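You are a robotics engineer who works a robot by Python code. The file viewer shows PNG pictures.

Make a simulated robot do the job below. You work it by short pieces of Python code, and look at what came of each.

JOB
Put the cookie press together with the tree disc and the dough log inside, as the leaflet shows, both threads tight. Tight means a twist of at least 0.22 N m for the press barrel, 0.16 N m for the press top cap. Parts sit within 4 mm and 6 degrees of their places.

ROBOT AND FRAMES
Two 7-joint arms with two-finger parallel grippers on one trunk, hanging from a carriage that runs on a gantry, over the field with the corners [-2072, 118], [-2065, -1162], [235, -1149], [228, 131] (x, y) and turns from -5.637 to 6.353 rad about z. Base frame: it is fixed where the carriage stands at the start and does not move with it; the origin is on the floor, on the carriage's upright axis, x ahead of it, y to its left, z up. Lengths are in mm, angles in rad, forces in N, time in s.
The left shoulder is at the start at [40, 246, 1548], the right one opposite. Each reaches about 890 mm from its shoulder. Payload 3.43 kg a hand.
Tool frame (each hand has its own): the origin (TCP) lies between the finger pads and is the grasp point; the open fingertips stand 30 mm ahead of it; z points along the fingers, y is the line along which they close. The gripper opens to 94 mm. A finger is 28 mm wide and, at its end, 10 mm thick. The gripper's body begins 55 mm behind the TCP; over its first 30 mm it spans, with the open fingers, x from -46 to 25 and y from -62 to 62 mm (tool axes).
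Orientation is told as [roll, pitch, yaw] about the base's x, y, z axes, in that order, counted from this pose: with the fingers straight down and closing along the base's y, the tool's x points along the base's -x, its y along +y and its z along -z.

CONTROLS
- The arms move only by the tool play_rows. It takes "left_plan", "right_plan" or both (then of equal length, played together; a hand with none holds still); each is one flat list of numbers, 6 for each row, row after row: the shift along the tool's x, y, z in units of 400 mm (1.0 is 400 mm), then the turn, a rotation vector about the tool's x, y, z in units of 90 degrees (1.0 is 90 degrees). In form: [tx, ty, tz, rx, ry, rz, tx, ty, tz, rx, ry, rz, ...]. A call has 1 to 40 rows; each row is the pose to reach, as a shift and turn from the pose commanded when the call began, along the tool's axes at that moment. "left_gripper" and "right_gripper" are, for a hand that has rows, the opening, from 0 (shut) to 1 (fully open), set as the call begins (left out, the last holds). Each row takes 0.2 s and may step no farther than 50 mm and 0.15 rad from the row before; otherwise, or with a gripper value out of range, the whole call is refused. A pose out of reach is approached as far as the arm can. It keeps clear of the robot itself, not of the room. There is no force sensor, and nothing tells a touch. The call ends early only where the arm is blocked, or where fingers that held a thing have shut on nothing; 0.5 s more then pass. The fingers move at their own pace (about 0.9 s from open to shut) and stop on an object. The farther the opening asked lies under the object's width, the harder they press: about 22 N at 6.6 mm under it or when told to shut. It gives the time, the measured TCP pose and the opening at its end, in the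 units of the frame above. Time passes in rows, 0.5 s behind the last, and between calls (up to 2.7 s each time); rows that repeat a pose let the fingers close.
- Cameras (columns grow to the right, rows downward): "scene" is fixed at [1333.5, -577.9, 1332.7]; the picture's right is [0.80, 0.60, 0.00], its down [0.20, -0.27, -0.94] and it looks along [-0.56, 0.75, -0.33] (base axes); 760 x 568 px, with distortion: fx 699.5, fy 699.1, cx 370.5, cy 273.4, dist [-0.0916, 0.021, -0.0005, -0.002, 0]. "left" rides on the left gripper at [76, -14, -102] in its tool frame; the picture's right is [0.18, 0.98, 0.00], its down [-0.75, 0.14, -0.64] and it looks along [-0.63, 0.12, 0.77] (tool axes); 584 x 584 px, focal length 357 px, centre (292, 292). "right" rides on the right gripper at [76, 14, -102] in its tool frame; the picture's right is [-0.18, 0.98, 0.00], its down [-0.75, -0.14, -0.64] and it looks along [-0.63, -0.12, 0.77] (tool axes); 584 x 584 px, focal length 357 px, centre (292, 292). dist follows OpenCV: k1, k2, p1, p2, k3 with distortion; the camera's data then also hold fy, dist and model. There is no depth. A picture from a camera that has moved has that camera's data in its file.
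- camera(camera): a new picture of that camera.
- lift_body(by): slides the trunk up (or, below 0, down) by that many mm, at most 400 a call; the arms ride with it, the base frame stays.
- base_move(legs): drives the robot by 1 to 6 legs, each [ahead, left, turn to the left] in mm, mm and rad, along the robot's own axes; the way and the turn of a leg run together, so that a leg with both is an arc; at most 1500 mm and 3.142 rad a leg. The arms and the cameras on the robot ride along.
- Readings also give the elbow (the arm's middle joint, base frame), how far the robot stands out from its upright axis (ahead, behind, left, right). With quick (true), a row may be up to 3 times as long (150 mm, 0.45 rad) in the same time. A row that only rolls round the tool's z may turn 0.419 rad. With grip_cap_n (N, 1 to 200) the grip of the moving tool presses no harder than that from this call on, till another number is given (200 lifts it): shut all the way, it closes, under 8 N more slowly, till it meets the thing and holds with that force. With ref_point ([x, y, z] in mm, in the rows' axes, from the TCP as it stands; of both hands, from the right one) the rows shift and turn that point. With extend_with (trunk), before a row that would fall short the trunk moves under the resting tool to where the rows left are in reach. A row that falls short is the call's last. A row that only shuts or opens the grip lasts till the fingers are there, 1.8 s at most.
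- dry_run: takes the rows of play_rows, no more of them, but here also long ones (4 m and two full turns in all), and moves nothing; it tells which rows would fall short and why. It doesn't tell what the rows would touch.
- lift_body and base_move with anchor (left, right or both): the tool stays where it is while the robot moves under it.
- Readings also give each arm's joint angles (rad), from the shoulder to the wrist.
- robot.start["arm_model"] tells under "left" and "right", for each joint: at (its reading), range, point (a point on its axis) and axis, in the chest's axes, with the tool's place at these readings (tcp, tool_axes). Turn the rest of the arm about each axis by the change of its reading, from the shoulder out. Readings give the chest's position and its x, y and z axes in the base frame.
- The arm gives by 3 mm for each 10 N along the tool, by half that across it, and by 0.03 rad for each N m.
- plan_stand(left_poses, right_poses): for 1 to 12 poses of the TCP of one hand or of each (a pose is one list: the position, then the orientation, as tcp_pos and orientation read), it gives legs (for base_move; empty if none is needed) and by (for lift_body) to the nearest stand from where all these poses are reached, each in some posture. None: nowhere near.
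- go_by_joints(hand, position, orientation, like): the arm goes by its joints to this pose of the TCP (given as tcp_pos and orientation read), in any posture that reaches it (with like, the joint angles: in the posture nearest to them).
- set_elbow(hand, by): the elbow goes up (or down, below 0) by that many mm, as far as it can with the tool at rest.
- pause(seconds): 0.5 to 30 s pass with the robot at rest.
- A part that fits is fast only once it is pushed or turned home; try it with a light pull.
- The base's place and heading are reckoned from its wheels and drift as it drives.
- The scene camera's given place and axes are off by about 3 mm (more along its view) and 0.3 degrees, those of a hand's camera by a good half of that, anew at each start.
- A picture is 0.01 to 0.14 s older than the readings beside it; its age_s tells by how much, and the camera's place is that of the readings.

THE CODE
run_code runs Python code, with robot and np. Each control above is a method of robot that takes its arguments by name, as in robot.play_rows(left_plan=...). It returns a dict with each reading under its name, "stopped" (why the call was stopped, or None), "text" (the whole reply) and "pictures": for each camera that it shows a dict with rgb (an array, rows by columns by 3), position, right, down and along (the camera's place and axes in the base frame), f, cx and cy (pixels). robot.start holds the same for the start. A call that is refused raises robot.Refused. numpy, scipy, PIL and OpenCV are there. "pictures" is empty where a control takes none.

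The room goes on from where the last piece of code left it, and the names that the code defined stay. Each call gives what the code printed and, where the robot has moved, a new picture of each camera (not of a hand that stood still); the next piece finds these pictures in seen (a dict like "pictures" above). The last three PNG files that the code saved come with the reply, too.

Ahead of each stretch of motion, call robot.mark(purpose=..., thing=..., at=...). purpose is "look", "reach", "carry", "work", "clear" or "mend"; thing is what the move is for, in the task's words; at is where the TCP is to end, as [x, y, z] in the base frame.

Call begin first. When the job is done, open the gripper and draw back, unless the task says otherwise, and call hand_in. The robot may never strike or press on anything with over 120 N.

Request:
begin()

```text
The code runs in /workdir/runs/start0.
clock: 0.0
left_tcp_pos: [259.9, 186.6, 1081.0]
left_orientation: [0.0, -0.001, -0.001]
left_grip_width: 93.8
left_joint angles: [-0.469, 0.152, -0.262, 2.25, 0.068, -1.759, 0.234]
left_elbow: [-85.8, 290.1, 1234.6]
right_tcp_pos: [623.2, -149.5, 1162.7]
right_orientation: [0.001, 0.001, 0.001]
right_grip_width: 93.9
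right_joint angles: [0.656, -0.099, -0.133, 1.14, 0.009, -1.801, 0.157]
right_elbow: [272.5, -208.3, 1299.1]
trunk travel left (down, up): [-781.0, 0.0]
robot x, y, heading: [5.6, -1.7, 0.003]
stands out: [670.0, 157.0, 352.0, 309.0]
chest position: [0.3, 1.1, 1547.5]
chest axes: [[1.0, 0.0, 0.0], [0.0, 1.0, 0.0], [0.0, 0.0, 1.0]]
at 0 s; pictures: scene, right, left
```

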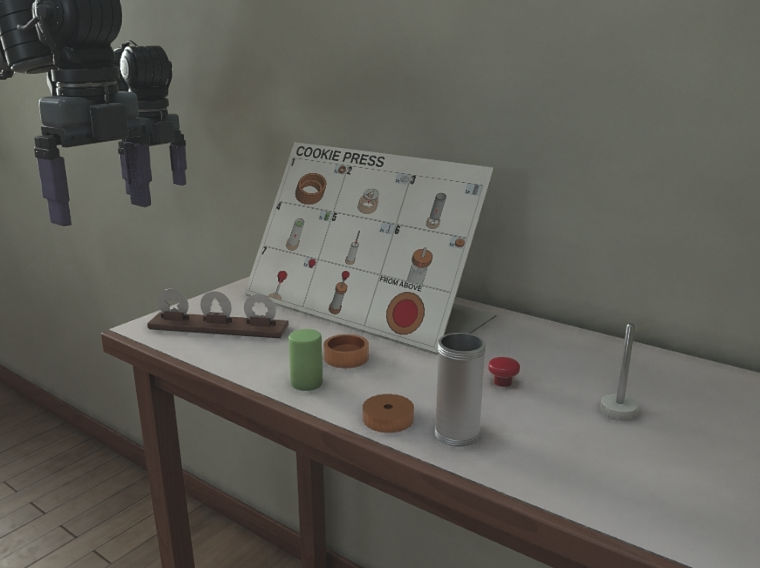

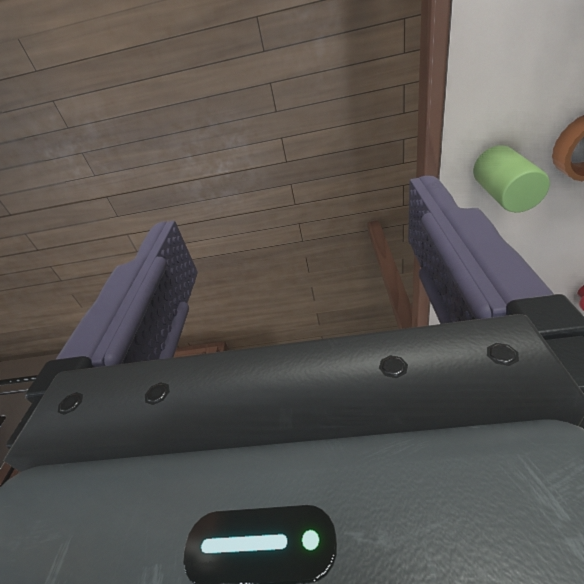

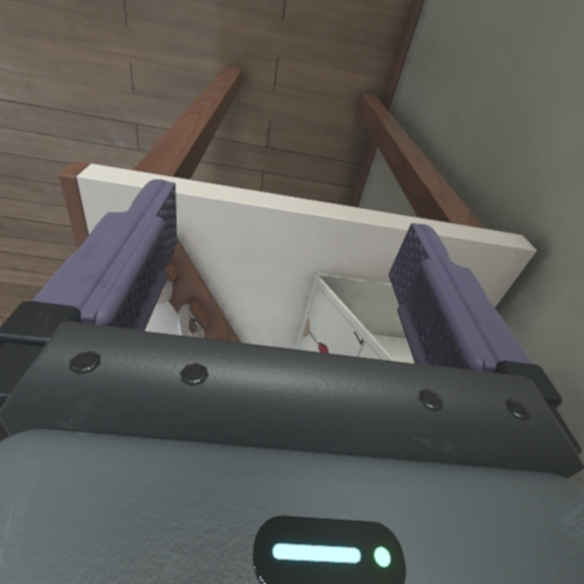

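```python
from PIL import Image
import cv2, json
s=robot.start
print(s.keys())
print(s['text'])
for k,p in s['pictures'].items():
    print(k,{a:b for a,b in p.items() if a!='rgb'})
print(s['arm_model'])
def crop(rgb,box,sc,name):
    im=Image.fromarray(rgb).crop(box); im=im.resize((int(im.width*sc),int(im.height*sc)),Image.BICUBIC); im.save(name)
ims=[robot.camera(camera='scene') for i in range(12)]
print(ims[0]['text'])
A=np.mean([i['pictures']['scene']['rgb'].astype(float) for i in ims],0)
sc0=np.clip(A*1.5,0,255).astype(np.uint8)
crop(sc0,(240,130,500,360),4.5,'a.png')
crop(sc0,(130,270,400,400),4.5,'b.png')
crop(sc0,(350,310,660,460),4,'c.png')
```

```text
dict_keys(['stopped', 'text', 'clock', 'left_tcp_pos', 'left_orientation', 'left_grip_width', 'left_joint angles', 'left_elbow', 'right_tcp_pos', 'right_orientation', 'right_grip_width', 'right_joint angles', 'right_elbow', 'trunk travel left (down, up)', 'robot x, y, heading', 'stands out', 'chest position', 'chest axes', 'pictures', 'arm_model'])
clock: 0.0
left_tcp_pos: [259.9, 186.6, 1081.0]
left_orientation: [0.0, -0.001, -0.001]
left_grip_width: 93.8
left_joint angles: [-0.469, 0.152, -0.262, 2.25, 0.068, -1.759, 0.234]
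left_elbow: [-85.8, 290.1, 1234.6]
right_tcp_pos: [623.2, -149.5, 1162.7]
right_orientation: [0.001, 0.001, 0.001]
right_grip_width: 93.9
right_joint angles: [0.656, -0.099, -0.133, 1.14, 0.009, -1.801, 0.157]
right_elbow: [272.5, -208.3, 1299.1]
trunk travel left (down, up): [-781.0, 0.0]
robot x, y, heading: [5.6, -1.7, 0.003]
stands out: [670.0, 157.0, 352.0, 309.0]
chest position: [0.3, 1.1, 1547.5]
chest axes: [[1.0, 0.0, 0.0], [0.0, 1.0, 0.0], [0.0, 0.0, 1.0]]
scene {'position': array([1333.5, -577.9, 1332.7]), 'right': array([0.8011, 0.5985, 0.    ]), 'down': array([ 0.2004, -0.2682, -0.9423]), 'along': array([-0.564 ,  0.7549, -0.3348]), 'f': 699.5, 'cx': 370.5, 'cy': 273.4, 'fy': 699.1, 'dist': array([-0.0916,  0.021 , -0.0005, -0.002 ,  0.    ]), 'model': 'radial', 'age_s': 0.019}
right {'position': array([ 547. , -134.6, 1265.8]), 'right': array([ 1.851e-01,  9.827e-01, -1.000e-04]), 'down': array([ 0.7525, -0.1416,  0.6432]), 'along': array([ 0.632 , -0.1192, -0.7657]), 'f': 356.8, 'cx': 292.0, 'cy': 292.0, 'age_s': 0.042}
left {'position': array([ 184.4,  173. , 1185.3]), 'right': array([-0.185 ,  0.9827, -0.0023]), 'down': array([0.7537, 0.1433, 0.6414]), 'along': array([ 0.6306,  0.1169, -0.7672]), 'f': 356.8, 'cx': 292.0, 'cy': 292.0, 'age_s': 0.032}
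{'left': {'at': [-0.46897, 0.15115, -0.26197, 2.24903, 0.06807, -1.75859, 0.2344], 'range': [[-1.15192, 2.96706], [-0.40143, 2.56563], [-2.56563, 2.56563], [0.03491, 2.51327], [-1.46608, 1.46608], [-2.00713, 2.00713], [-3.00197, 3.00197]], 'point': [[40.0, 173.2, 0.0], [40.0, 246.2, 0.0], [-5.4, 261.5, -89.6], [-85.0, 289.2, -313.5], [186.0, 204.7, -291.5], [260.7, 186.8, -276.9], [260.7, 186.8, -331.9]], 'axis': [[0.0, -1.0, 0.0], [0.892, 0.0, -0.452], [0.4469, -0.1506, 0.8818], [-0.2968, -0.9549, -0.0127], [-0.1815, 0.0433, 0.9824], [-0.2322, -0.9727, 0.0], [0.0, 0.0, 1.0]], 'slides': [False, False, False, False, False, False, False], 'tcp': [260.7, 186.8, -466.9], 'tool_axes': [[-1.0, 0.0, 0.0], [0.0, 1.0, 0.0], [0.0, 0.0, -1.0]]}, 'right': {'at': [0.65555, -0.10001, -0.13195, 1.13953, 0.00803, -1.80153, 0.1576], 'range': [[-1.15192, 2.96706], [-0.40143, 2.56563], [-2.56563, 2.56563], [0.03491, 2.51327], [-1.46608, 1.46608], [-2.00713, 2.00713], [-3.00197, 3.00197]], 'point': [[40.0, -173.2, 0.0], [40.0, -246.2, 0.0], [101.7, -236.0, -80.1], [269.8, -208.3, -248.0], [548.6, -161.7, -213.7], [623.8, -149.8, -195.9], [623.8, -149.8, -250.9]], 'axis': [[0.0, -1.0, 0.0], [-0.7927, 0.0, -0.6096], [0.6066, 0.0998, -0.7888], [0.1646, -0.9864, 0.0018], [0.2258, 0.0359, -0.9735], [0.1569, -0.9876, 0.0], [0.0, 0.0, -1.0]], 'slides': [False, False, False, False, False, False, False], 'tcp': [623.8, -149.8, -385.9], 'tool_axes': [[-1.0, 0.0001, 0.0], [0.0001, 1.0, 0.0], [0.0, 0.0, -1.0]]}}
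taken
at 0 s; pictures: a.png, b.png, c.png
```

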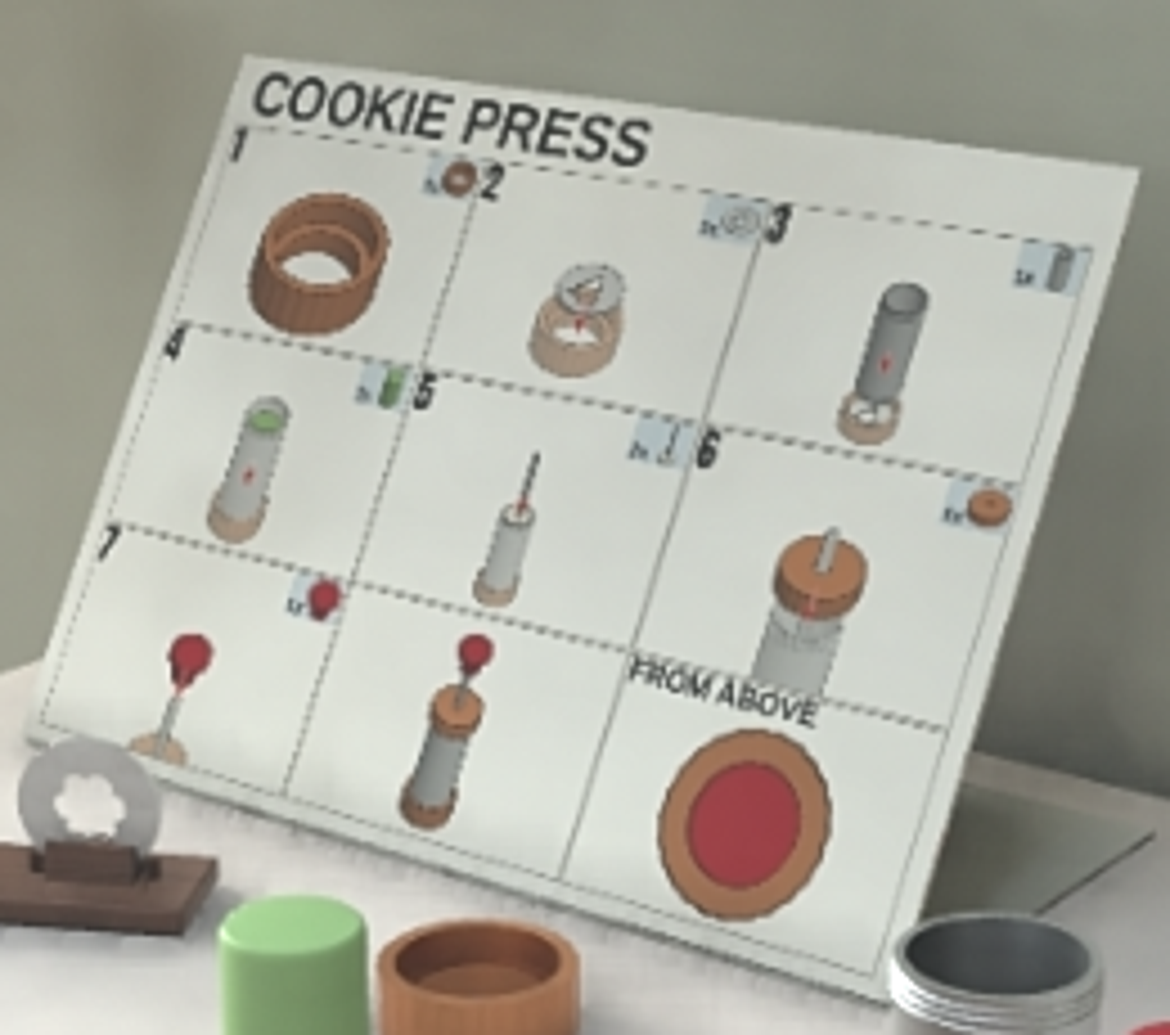

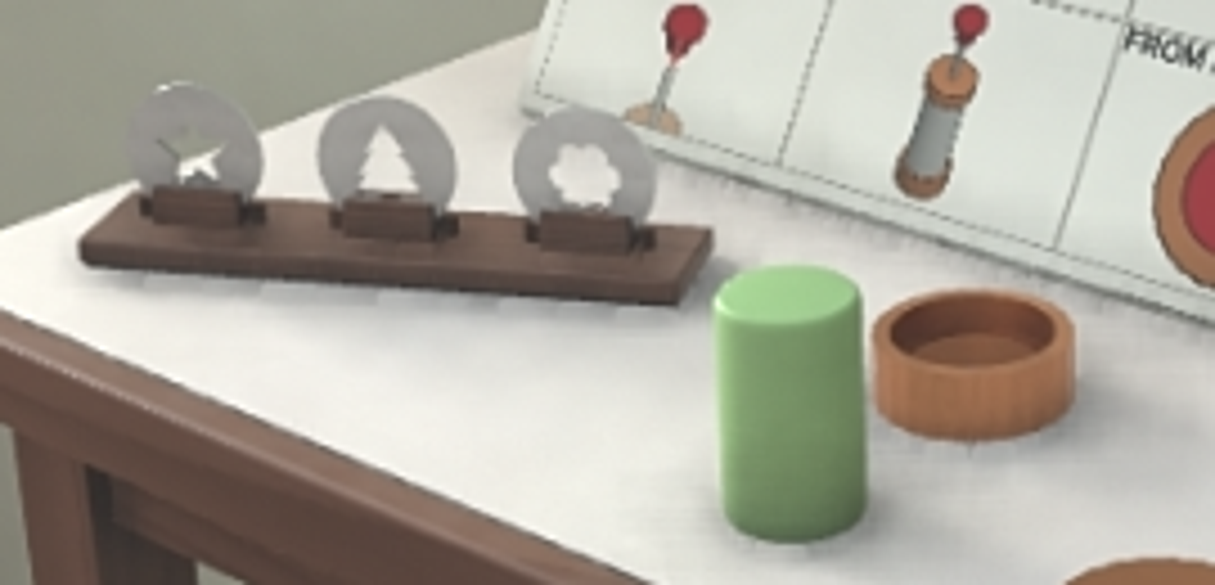

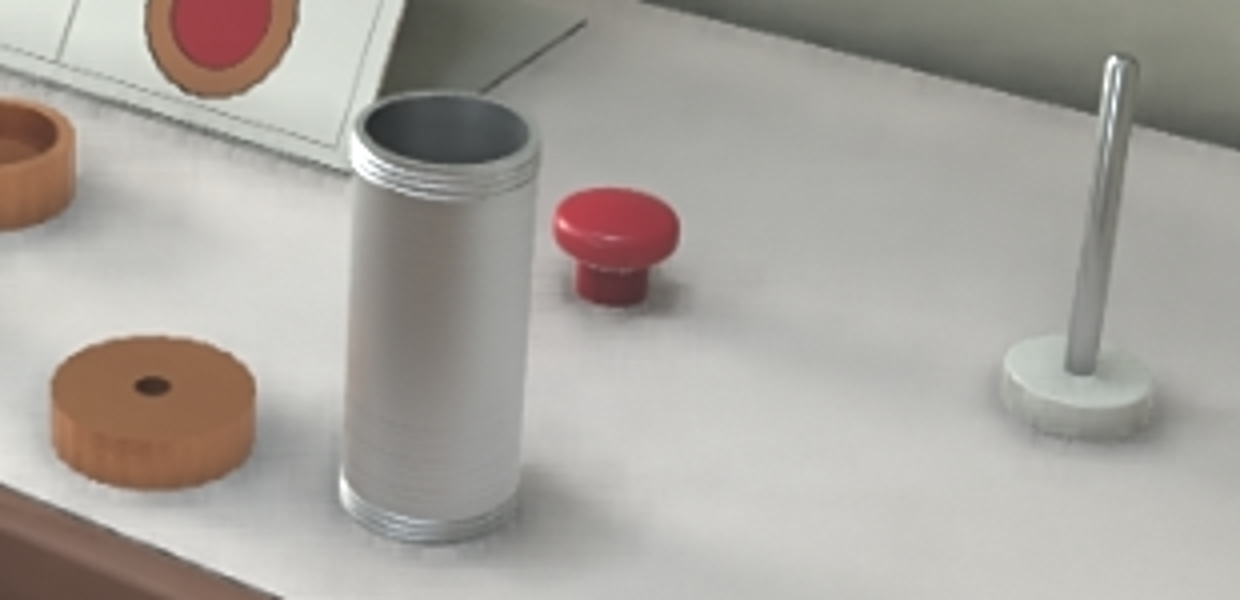

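```python
from scipy.spatial.transform import Rotation as Rot
from scipy.optimize import least_squares
def cam(name,n=6):
    ps=[robot.camera(camera=name)['pictures'][name] for i in range(n)]
    p=dict(ps[-1]); p['rgb']=np.clip(np.mean([q['rgb'].astype(float) for q in ps],0)+.5,0,255).astype(np.uint8)
    return p
def KD(p):
    K=np.array([[p['f'],0,p['cx']],[0,p.get('fy',p['f']),p['cy']],[0,0,1.]])
    return K,np.array(p.get('dist',np.zeros(5)),float)
def RC(p):
    R=np.array([p['right'],p['down'],p['along']],float)
    u,_,v=np.linalg.svd(R); return u@v
def ray(p,uv):
    K,D=KD(p)
    x=cv2.undistortPoints(np.array(uv,float).reshape(-1,1,2),K,D).reshape(-1,2)
    d=np.c_[x,np.ones(len(x))]@RC(p)
    d/=np.linalg.norm(d,axis=1)[:,None]
    return d[0] if np.ndim(uv)==1 else d
def proj(p,P):
    K,D=KD(p)
    Q=(np.array(P,float).reshape(-1,3)-p['position'])@RC(p).T
    uv=cv2.projectPoints(Q,np.zeros(3),np.zeros(3),K,D)[0].reshape(-1,2)
    return uv[0] if np.ndim(P)==1 else uv
def onz(p,uv,z):
    d=ray(p,uv); o=np.array(p['position'])
    t=(z-o[2])/d[...,2]
    return o+d*np.asarray(t)[...,None]
def tri(obs):
    A=np.zeros((3,3));b=np.zeros(3)
    for p,uv in obs:
        d=ray(p,uv);M=np.eye(3)-np.outer(d,d);A+=M;b+=M@p['position']
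    X=np.linalg.solve(A,b)
    return X,[np.round(proj(p,X)-uv,1) for p,uv in obs]
np.set_printoptions(precision=3,suppress=True,linewidth=150)
S0=cam('scene',12);R0=cam('right');L0=cam('left')
def view(p,box,sc,name,gain=1.3,curves=(),grid=True):
    x0,y0,x1,y1=box
    im=np.clip(p['rgb'].astype(float)*gain,0,255).astype(np.uint8)
    M=np.array([[sc,0,-x0*sc],[0,sc,-y0*sc]],float)
    out=cv2.warpAffine(im,M,(int((x1-x0)*sc),int((y1-y0)*sc)),flags=cv2.INTER_CUBIC)
    if grid:
        st=10 if sc>=5 else (20 if sc>=2.5 else 50)
        for x in range(int(np.ceil(x0/st))*st,x1,st):
            cv2.line(out,(int((x-x0)*sc),0),(int((x-x0)*sc),8),(255,255,0),1);cv2.putText(out,str(x),(int((x-x0)*sc)-12,20),0,.4,(255,255,0),1)
        for y in range(int(np.ceil(y0/st))*st,y1,st):
            cv2.line(out,(0,int((y-y0)*sc)),(8,int((y-y0)*sc)),(255,255,0),1);cv2.putText(out,str(y),(10,int((y-y0)*sc)+4),0,.4,(255,255,0),1)
    cols=[(255,0,255),(0,255,255),(255,255,0),(0,0,255),(255,0,0),(0,255,0)]
    for i,c in enumerate(curves):
        c=np.atleast_2d(c)
        uv=proj(p,c) if c.shape[1]==3 else c
        for u,v in uv:
            cv2.circle(out,(int(round((u-x0)*sc)),int(round((v-y0)*sc))),1,cols[i%6],-1)
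    Image.fromarray(out).save(name)
view(S0,(90,270,300,370),6,'a.png')
view(R0,(434,100,584,330),5,'b.png',1.1)
view(L0,(40,140,560,380),2.5,'c.png',1.1)
print(tri([(S0,(305.2,335.3)),(R0,(525,191))]))
```

```text
(array([738.95 ,  66.161, 931.413]), [array([-1.1,  1.1]), array([2.1, 1. ])])
at 0 s; pictures: a.png, b.png, c.png
```

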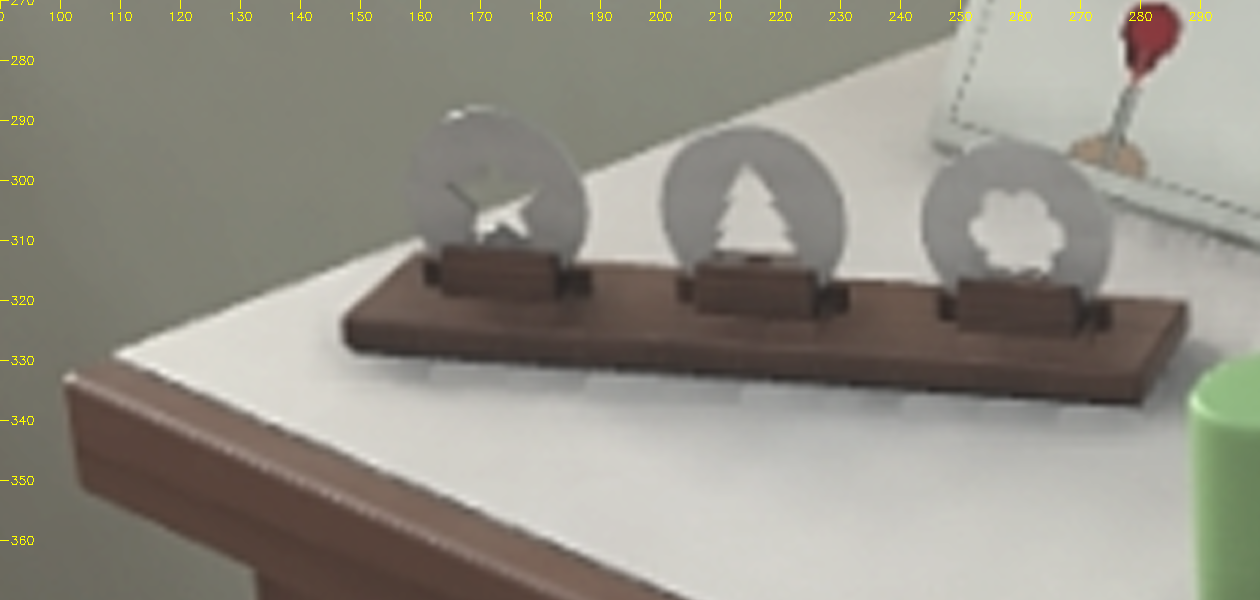

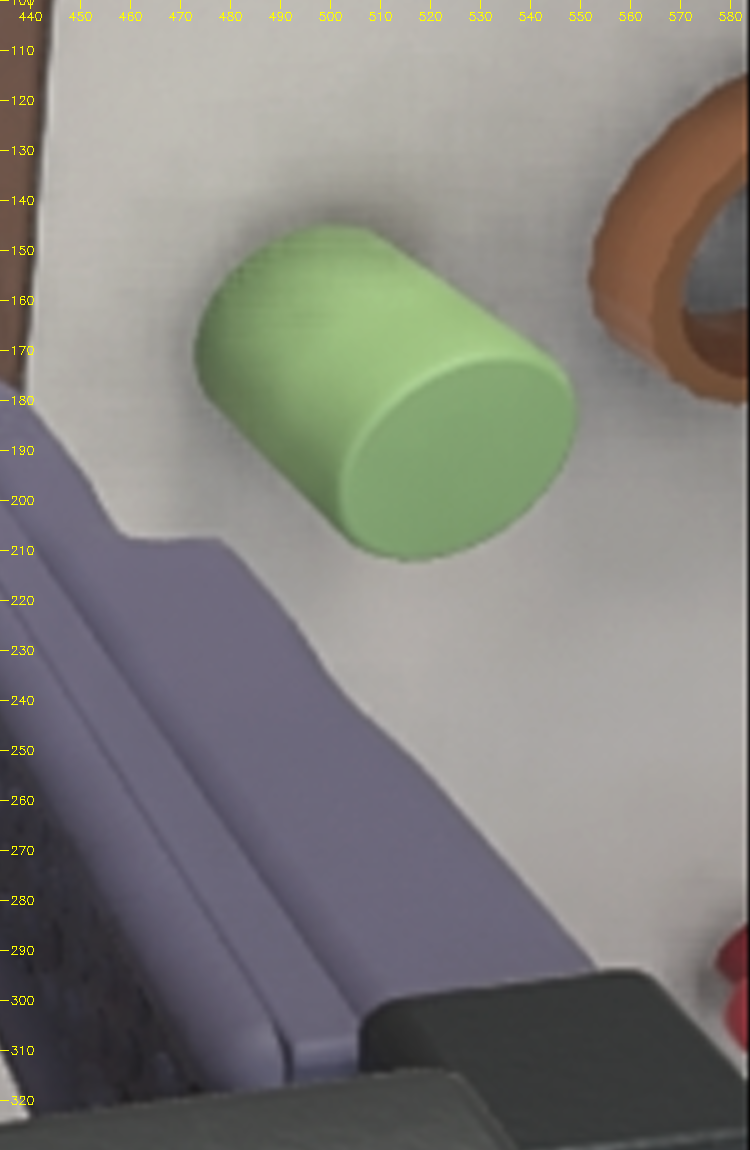

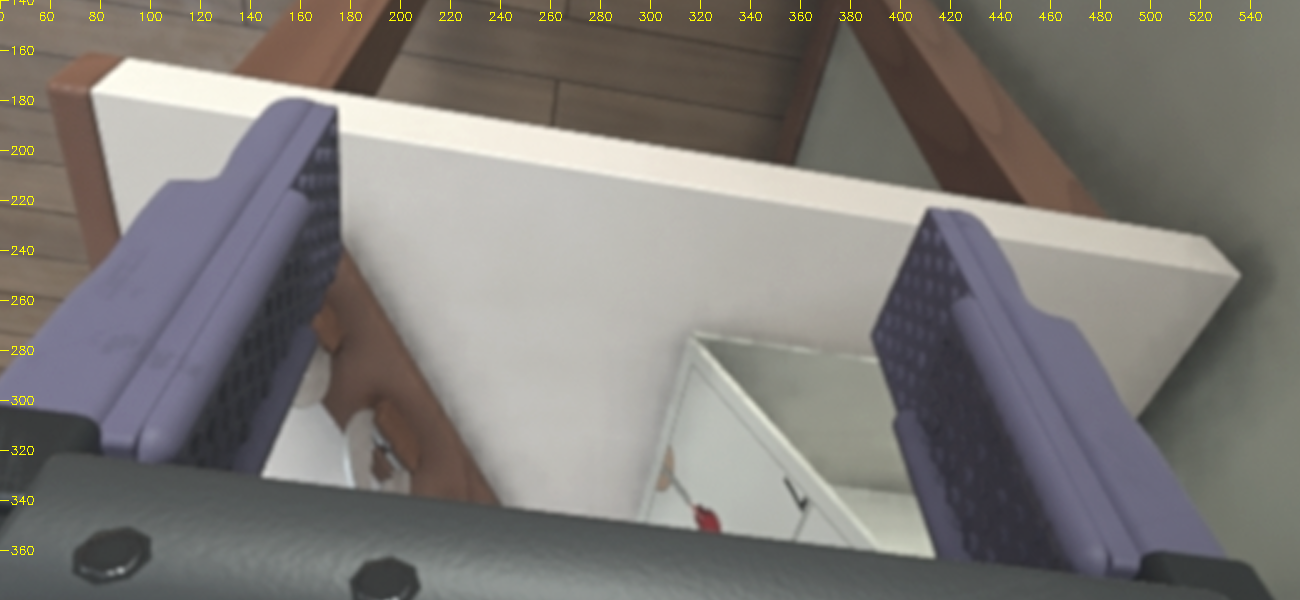

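```python
print(tri([(S0,(109,329)),(L0,(76.5,176))]))
print(tri([(S0,(101,333)),(L0,(60,174.5))]))
view(S0,(280,320,380,400),11,'a.png')
view(S0,(350,320,530,455),7,'b.png')
view(S0,(570,310,680,430),8,'c.png')
```

```text
(array([352.107,   2.336, 860.613]), [array([-2.6, -0. ]), array([4.6, 2.7])])
(array([353.685, -13.519, 859.557]), [array([-2.3, -0.1]), array([4.1, 2.3])])
at 0 s; pictures: a.png, b.png, c.png
```

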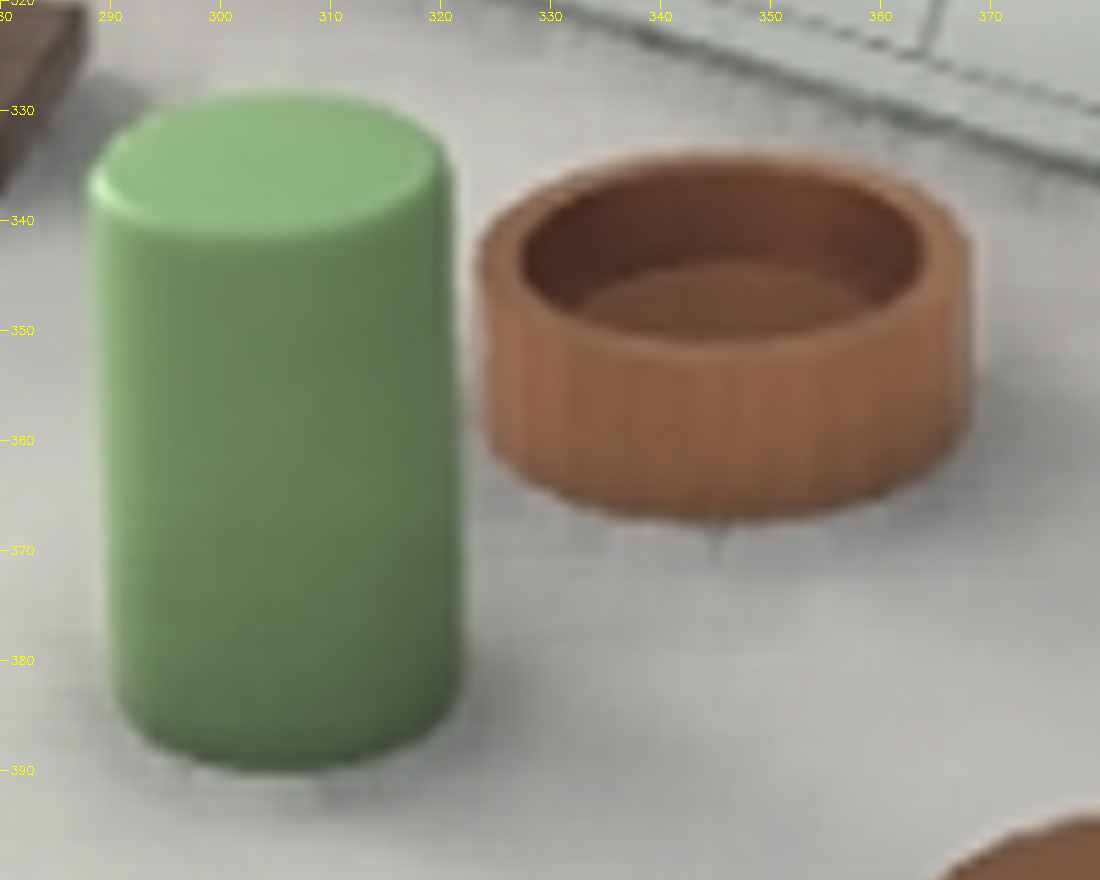

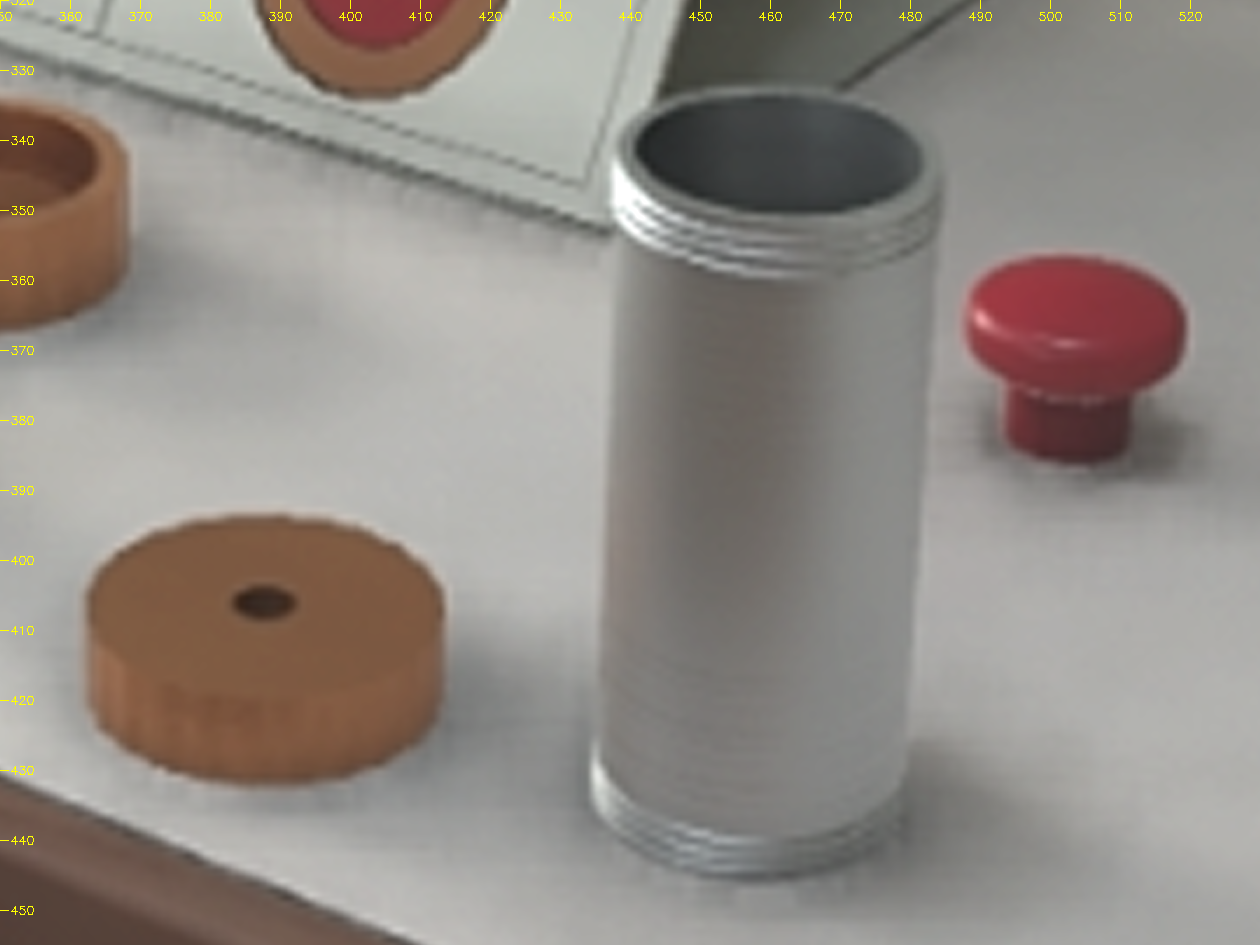

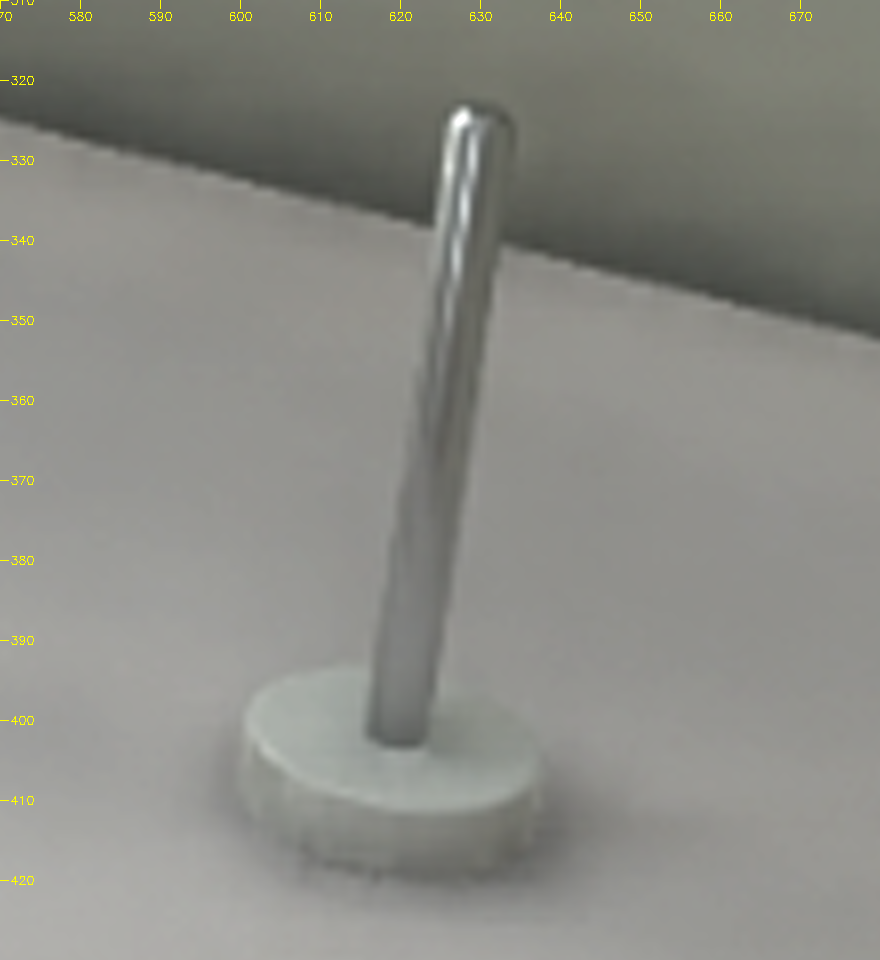

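```python
ZT=860.
def circ(c,r,n=120,R=None):
    a=np.linspace(0,2*np.pi,n,endpoint=False)
    P=np.c_[r*np.cos(a),r*np.sin(a),0*a]
    if R is not None: P=P@np.array(R).T
    return P+np.array(c,float)
def px(box,sc,pts): return np.array(pts,float)/sc+np.array(box[:2],float)
def cdist(p,uv,c,r,R=None):
    C=proj(p,circ(c,r,360,R)); uv=np.atleast_2d(uv)
    i=np.argmin(np.linalg.norm(uv[:,None]-C[None],axis=2),1)
    t=C[(i+1)%360]-C[i-1]; t/=np.linalg.norm(t,axis=1)[:,None]
    d=uv-C[i]; return d[:,0]*t[:,1]-d[:,1]*t[:,0]
def fitcyl(p,top,bot,z0,h0,r0,inner=None):
    c=onz(p,np.mean(top,0),z0+h0)
    def f(v):
        e=[cdist(p,top,[v[0],v[1],z0+v[3]],v[2]),cdist(p,bot,[v[0],v[1],z0],v[2])]
        if inner is not None: e.append(cdist(p,inner,[v[0],v[1],z0+v[3]],v[4]))
        else: e.append([v[4]])
        return np.concatenate(e)
    r=least_squares(f,[c[0],c[1],r0,h0,r0*.8]); return r.x,np.abs(r.fun).max()
b=(280,320)
print('dough',fitcyl(S0,px(b,11,[(88,185),(280,90),(453,165),(180,105),(400,112)]),px(b,11,[(122,722),(280,772),(200,762),(400,750),(455,705)]),ZT,72,22))
print('ring',fitcyl(S0,px(b,11,[(476,265),(730,150),(973,248),(560,185),(900,180),(720,372)]),px(b,11,[(500,455),(600,508),(730,522),(880,495),(960,435)]),ZT,25,33,px(b,11,[(522,258),(730,168),(925,250),(720,345)])))
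b=(350,320)
print('cap',fitcyl(S0,px(b,7,[(87,608),(265,514),(444,605),(150,537),(380,537)]),px(b,7,[(95,715),(170,770),(265,785),(360,768),(435,715)]),ZT,18,32,px(b,7,[(232,603),(298,603),(265,585),(265,621)])))
print('barrel',fitcyl(S0,px(b,7,[(614,152),(775,83),(942,165),(670,100),(880,103)]),px(b,7,[(597,815),(660,860),(760,880),(850,865),(900,825)]),ZT,120,27,px(b,7,[(633,150),(775,92),(924,160),(790,213)])))
b=(570,310)
print('plunger',fitcyl(S0,px(b,8,[(245,715),(340,667),(543,768),(440,812),(300,782)]),px(b,8,[(245,800),(300,850),(420,880),(500,868),(535,838)]),ZT,12,22))
print('knob',onz(S0,px((350,320),7,(1068,438)),ZT))
b=(90,270)
for n,q,z in [('rack FL',(347,352),ZT),('rack FR',(1142,404),ZT),('rack BR',(1187,328),ZT),('card L',(932,150),ZT)]:
    print(n,onz(S0,px(b,6,q),z))
print('card R',onz(S0,(438,353.5),ZT),'back',onz(S0,(496,315),ZT),'table back',onz(S0,(600,333),ZT),onz(S0,(670,350),ZT),'front',onz(S0,(350,430.5),ZT))
```

```text
dough (array([738.595,  67.448,  22.668,  72.788,   0.   ]), np.float64(0.21105689591017035))
ring (array([733.694, 163.19 ,  33.907,  22.836,  27.601]), np.float64(0.5309684175701057))
cap (array([886.188,  57.766,  32.274,  17.783,   6.069]), np.float64(0.27085758943244165))
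barrel (array([974.926,  79.304,  27.455, 124.676,  24.148]), np.float64(0.4952361530395152))
plunger (array([1120.699,  251.673,   23.8  ,   12.135,    0.   ]), np.float64(0.37093257613012315))
knob [961.399 231.137 860.   ]
rack FL [405.329  46.372 860.   ]
rack FR [605.009 155.091 860.   ]
rack BR [579.947 199.455 860.   ]
card L [422.628 252.281 860.   ]
card R [839.064 256.444 860.   ] back [840.835 445.452 860.   ] table back [1014.909  479.166  860.   ] [1128.024  481.452  860.   ] front [865.425   6.296 860.   ]
at 0 s; pictures: none, as the robot has not moved
```

```python
def Rori(o): return Rot.from_euler('xyz',o).as_matrix()@np.diag([-1.,1,-1])
def oriR(R): return Rot.from_matrix(R@np.diag([-1.,1,-1])).as_euler('xyz')
st=robot.start
def pose(h,s=None):
    s=s or st
    return np.array(s[h+'_tcp_pos'],float),Rori(s[h+'_orientation'])
def boxpts(lo,hi,n=20):
    P=[]
    for ax in range(3):
        o=[i for i in range(3) if i!=ax]
        for a in (lo,hi):
            for b in (lo,hi):
                q=np.zeros((n,3));q[:,ax]=np.linspace(lo[ax],hi[ax],n);q[:,o[0]]=a[o[0]];q[:,o[1]]=b[o[1]];P.append(q)
    return np.vstack(P)
cv=[]
for h,sg in(('right',1),('left',-1)):
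    p,R=pose(h)
    cv+= [boxpts([-46,-62,-85],[25,62,-55])@R.T+p, (boxpts([-2,-2,-2],[2,2,2],3)+[76,14*sg,-102])@R.T+p, np.vstack([boxpts([-14,47,0],[14,57,30],6),boxpts([-14,-57,0],[14,-47,30],6)])@R.T+p]
view(S0,(0,0,200,235),5,'a.png',2.4)
view(S0,(0,0,200,235),5,'b.png',2.4,cv)
view(R0,(0,150,584,450),2.3,'c.png',1.6)
```

```text
at 0 s; pictures: a.png, b.png, c.png
```

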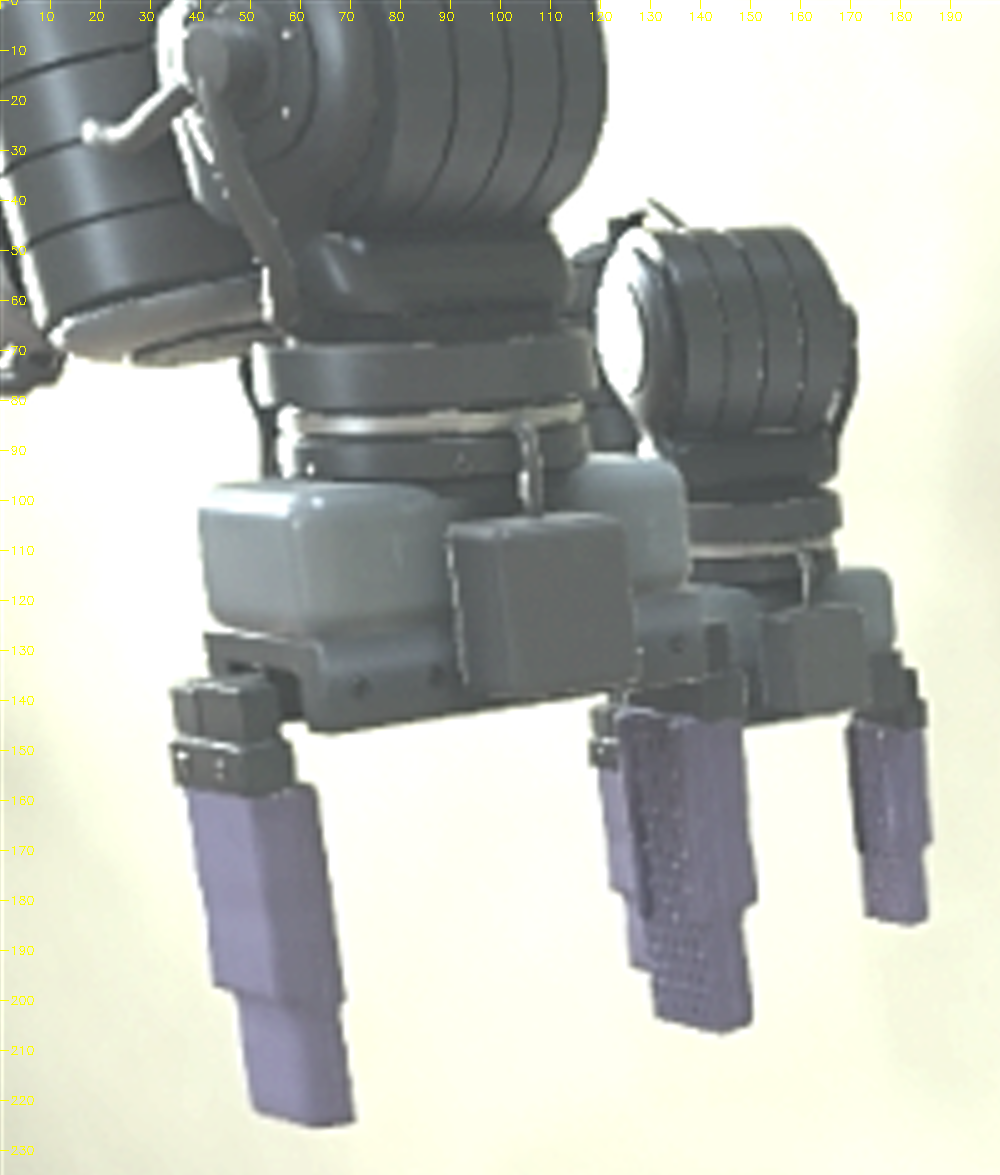

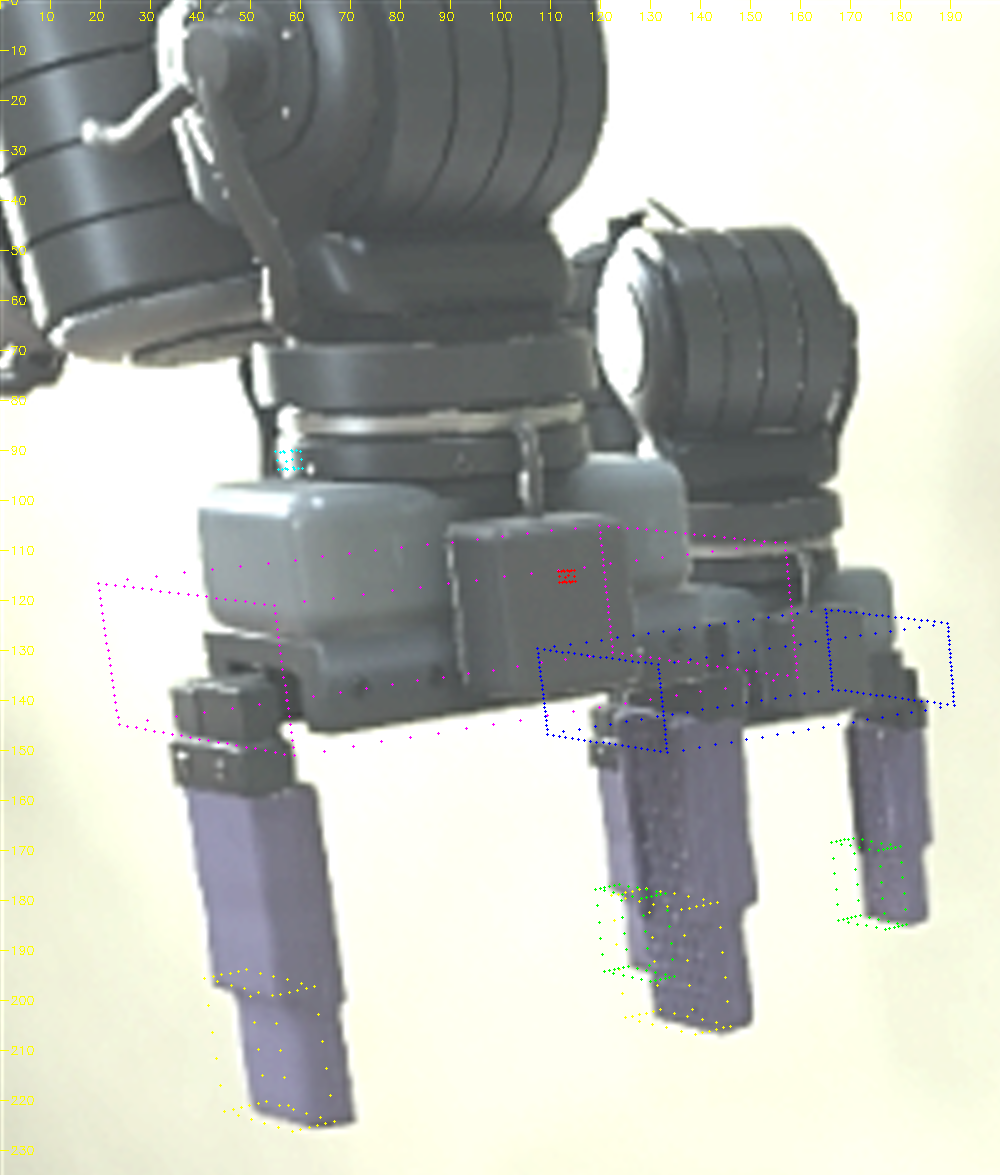

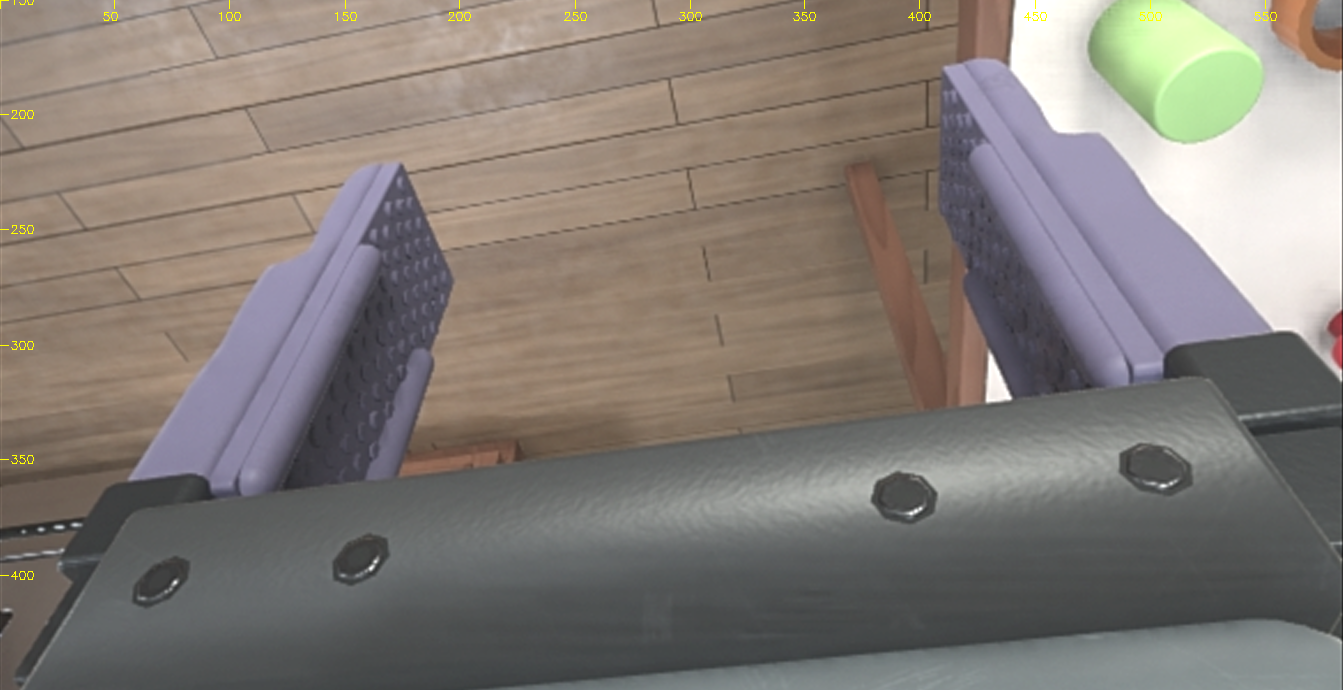

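```python
for h,P in(('right',R0),('left',L0)):
    p,R=pose(h); print(h,P['position'],R.T@(P['position']-p),RC(P)@R)
def padpts(w): return np.array([[x,y*w/2,30] for y in(-1,1) for x in(14,-14)])
def side(ims,name):
    ims=[Image.open(i) for i in ims]; W=sum(i.width for i in ims);H=max(i.height for i in ims)
    o=Image.new('RGB',(W,H));x=0
    for i in ims:o.paste(i,(x,0));x+=i.width
    o.save(name)
p,R=pose('right')
view(R0,(145,205,215,310),9,'/tmp/1.bmp',1.7,[padpts(93.9)@R.T+p]);view(R0,(390,165,460,270),9,'/tmp/2.bmp',1.7,[padpts(93.9)@R.T+p]);side(['/tmp/1.bmp','/tmp/2.bmp'],'a.png')
p,R=pose('left')
view(L0,(124,165,194,270),9,'/tmp/1.bmp',1.3,[padpts(93.9)@R.T+p]);view(L0,(369,205,439,310),9,'/tmp/2.bmp',1.3,[padpts(93.9)@R.T+p]);side(['/tmp/1.bmp','/tmp/2.bmp'],'b.png')
```

```text
right [ 547.  -134.6 1265.8] [  76.288   15.079 -103.009] [[-0.186  0.983  0.001]
 [-0.752 -0.142 -0.644]
 [-0.633 -0.121  0.765]]
left [ 184.4  173.  1185.3] [  75.382  -13.675 -104.375] [[ 0.186  0.983  0.002]
 [-0.754  0.144 -0.641]
 [-0.63   0.118  0.768]]
at 0 s; pictures: a.png, b.png
```

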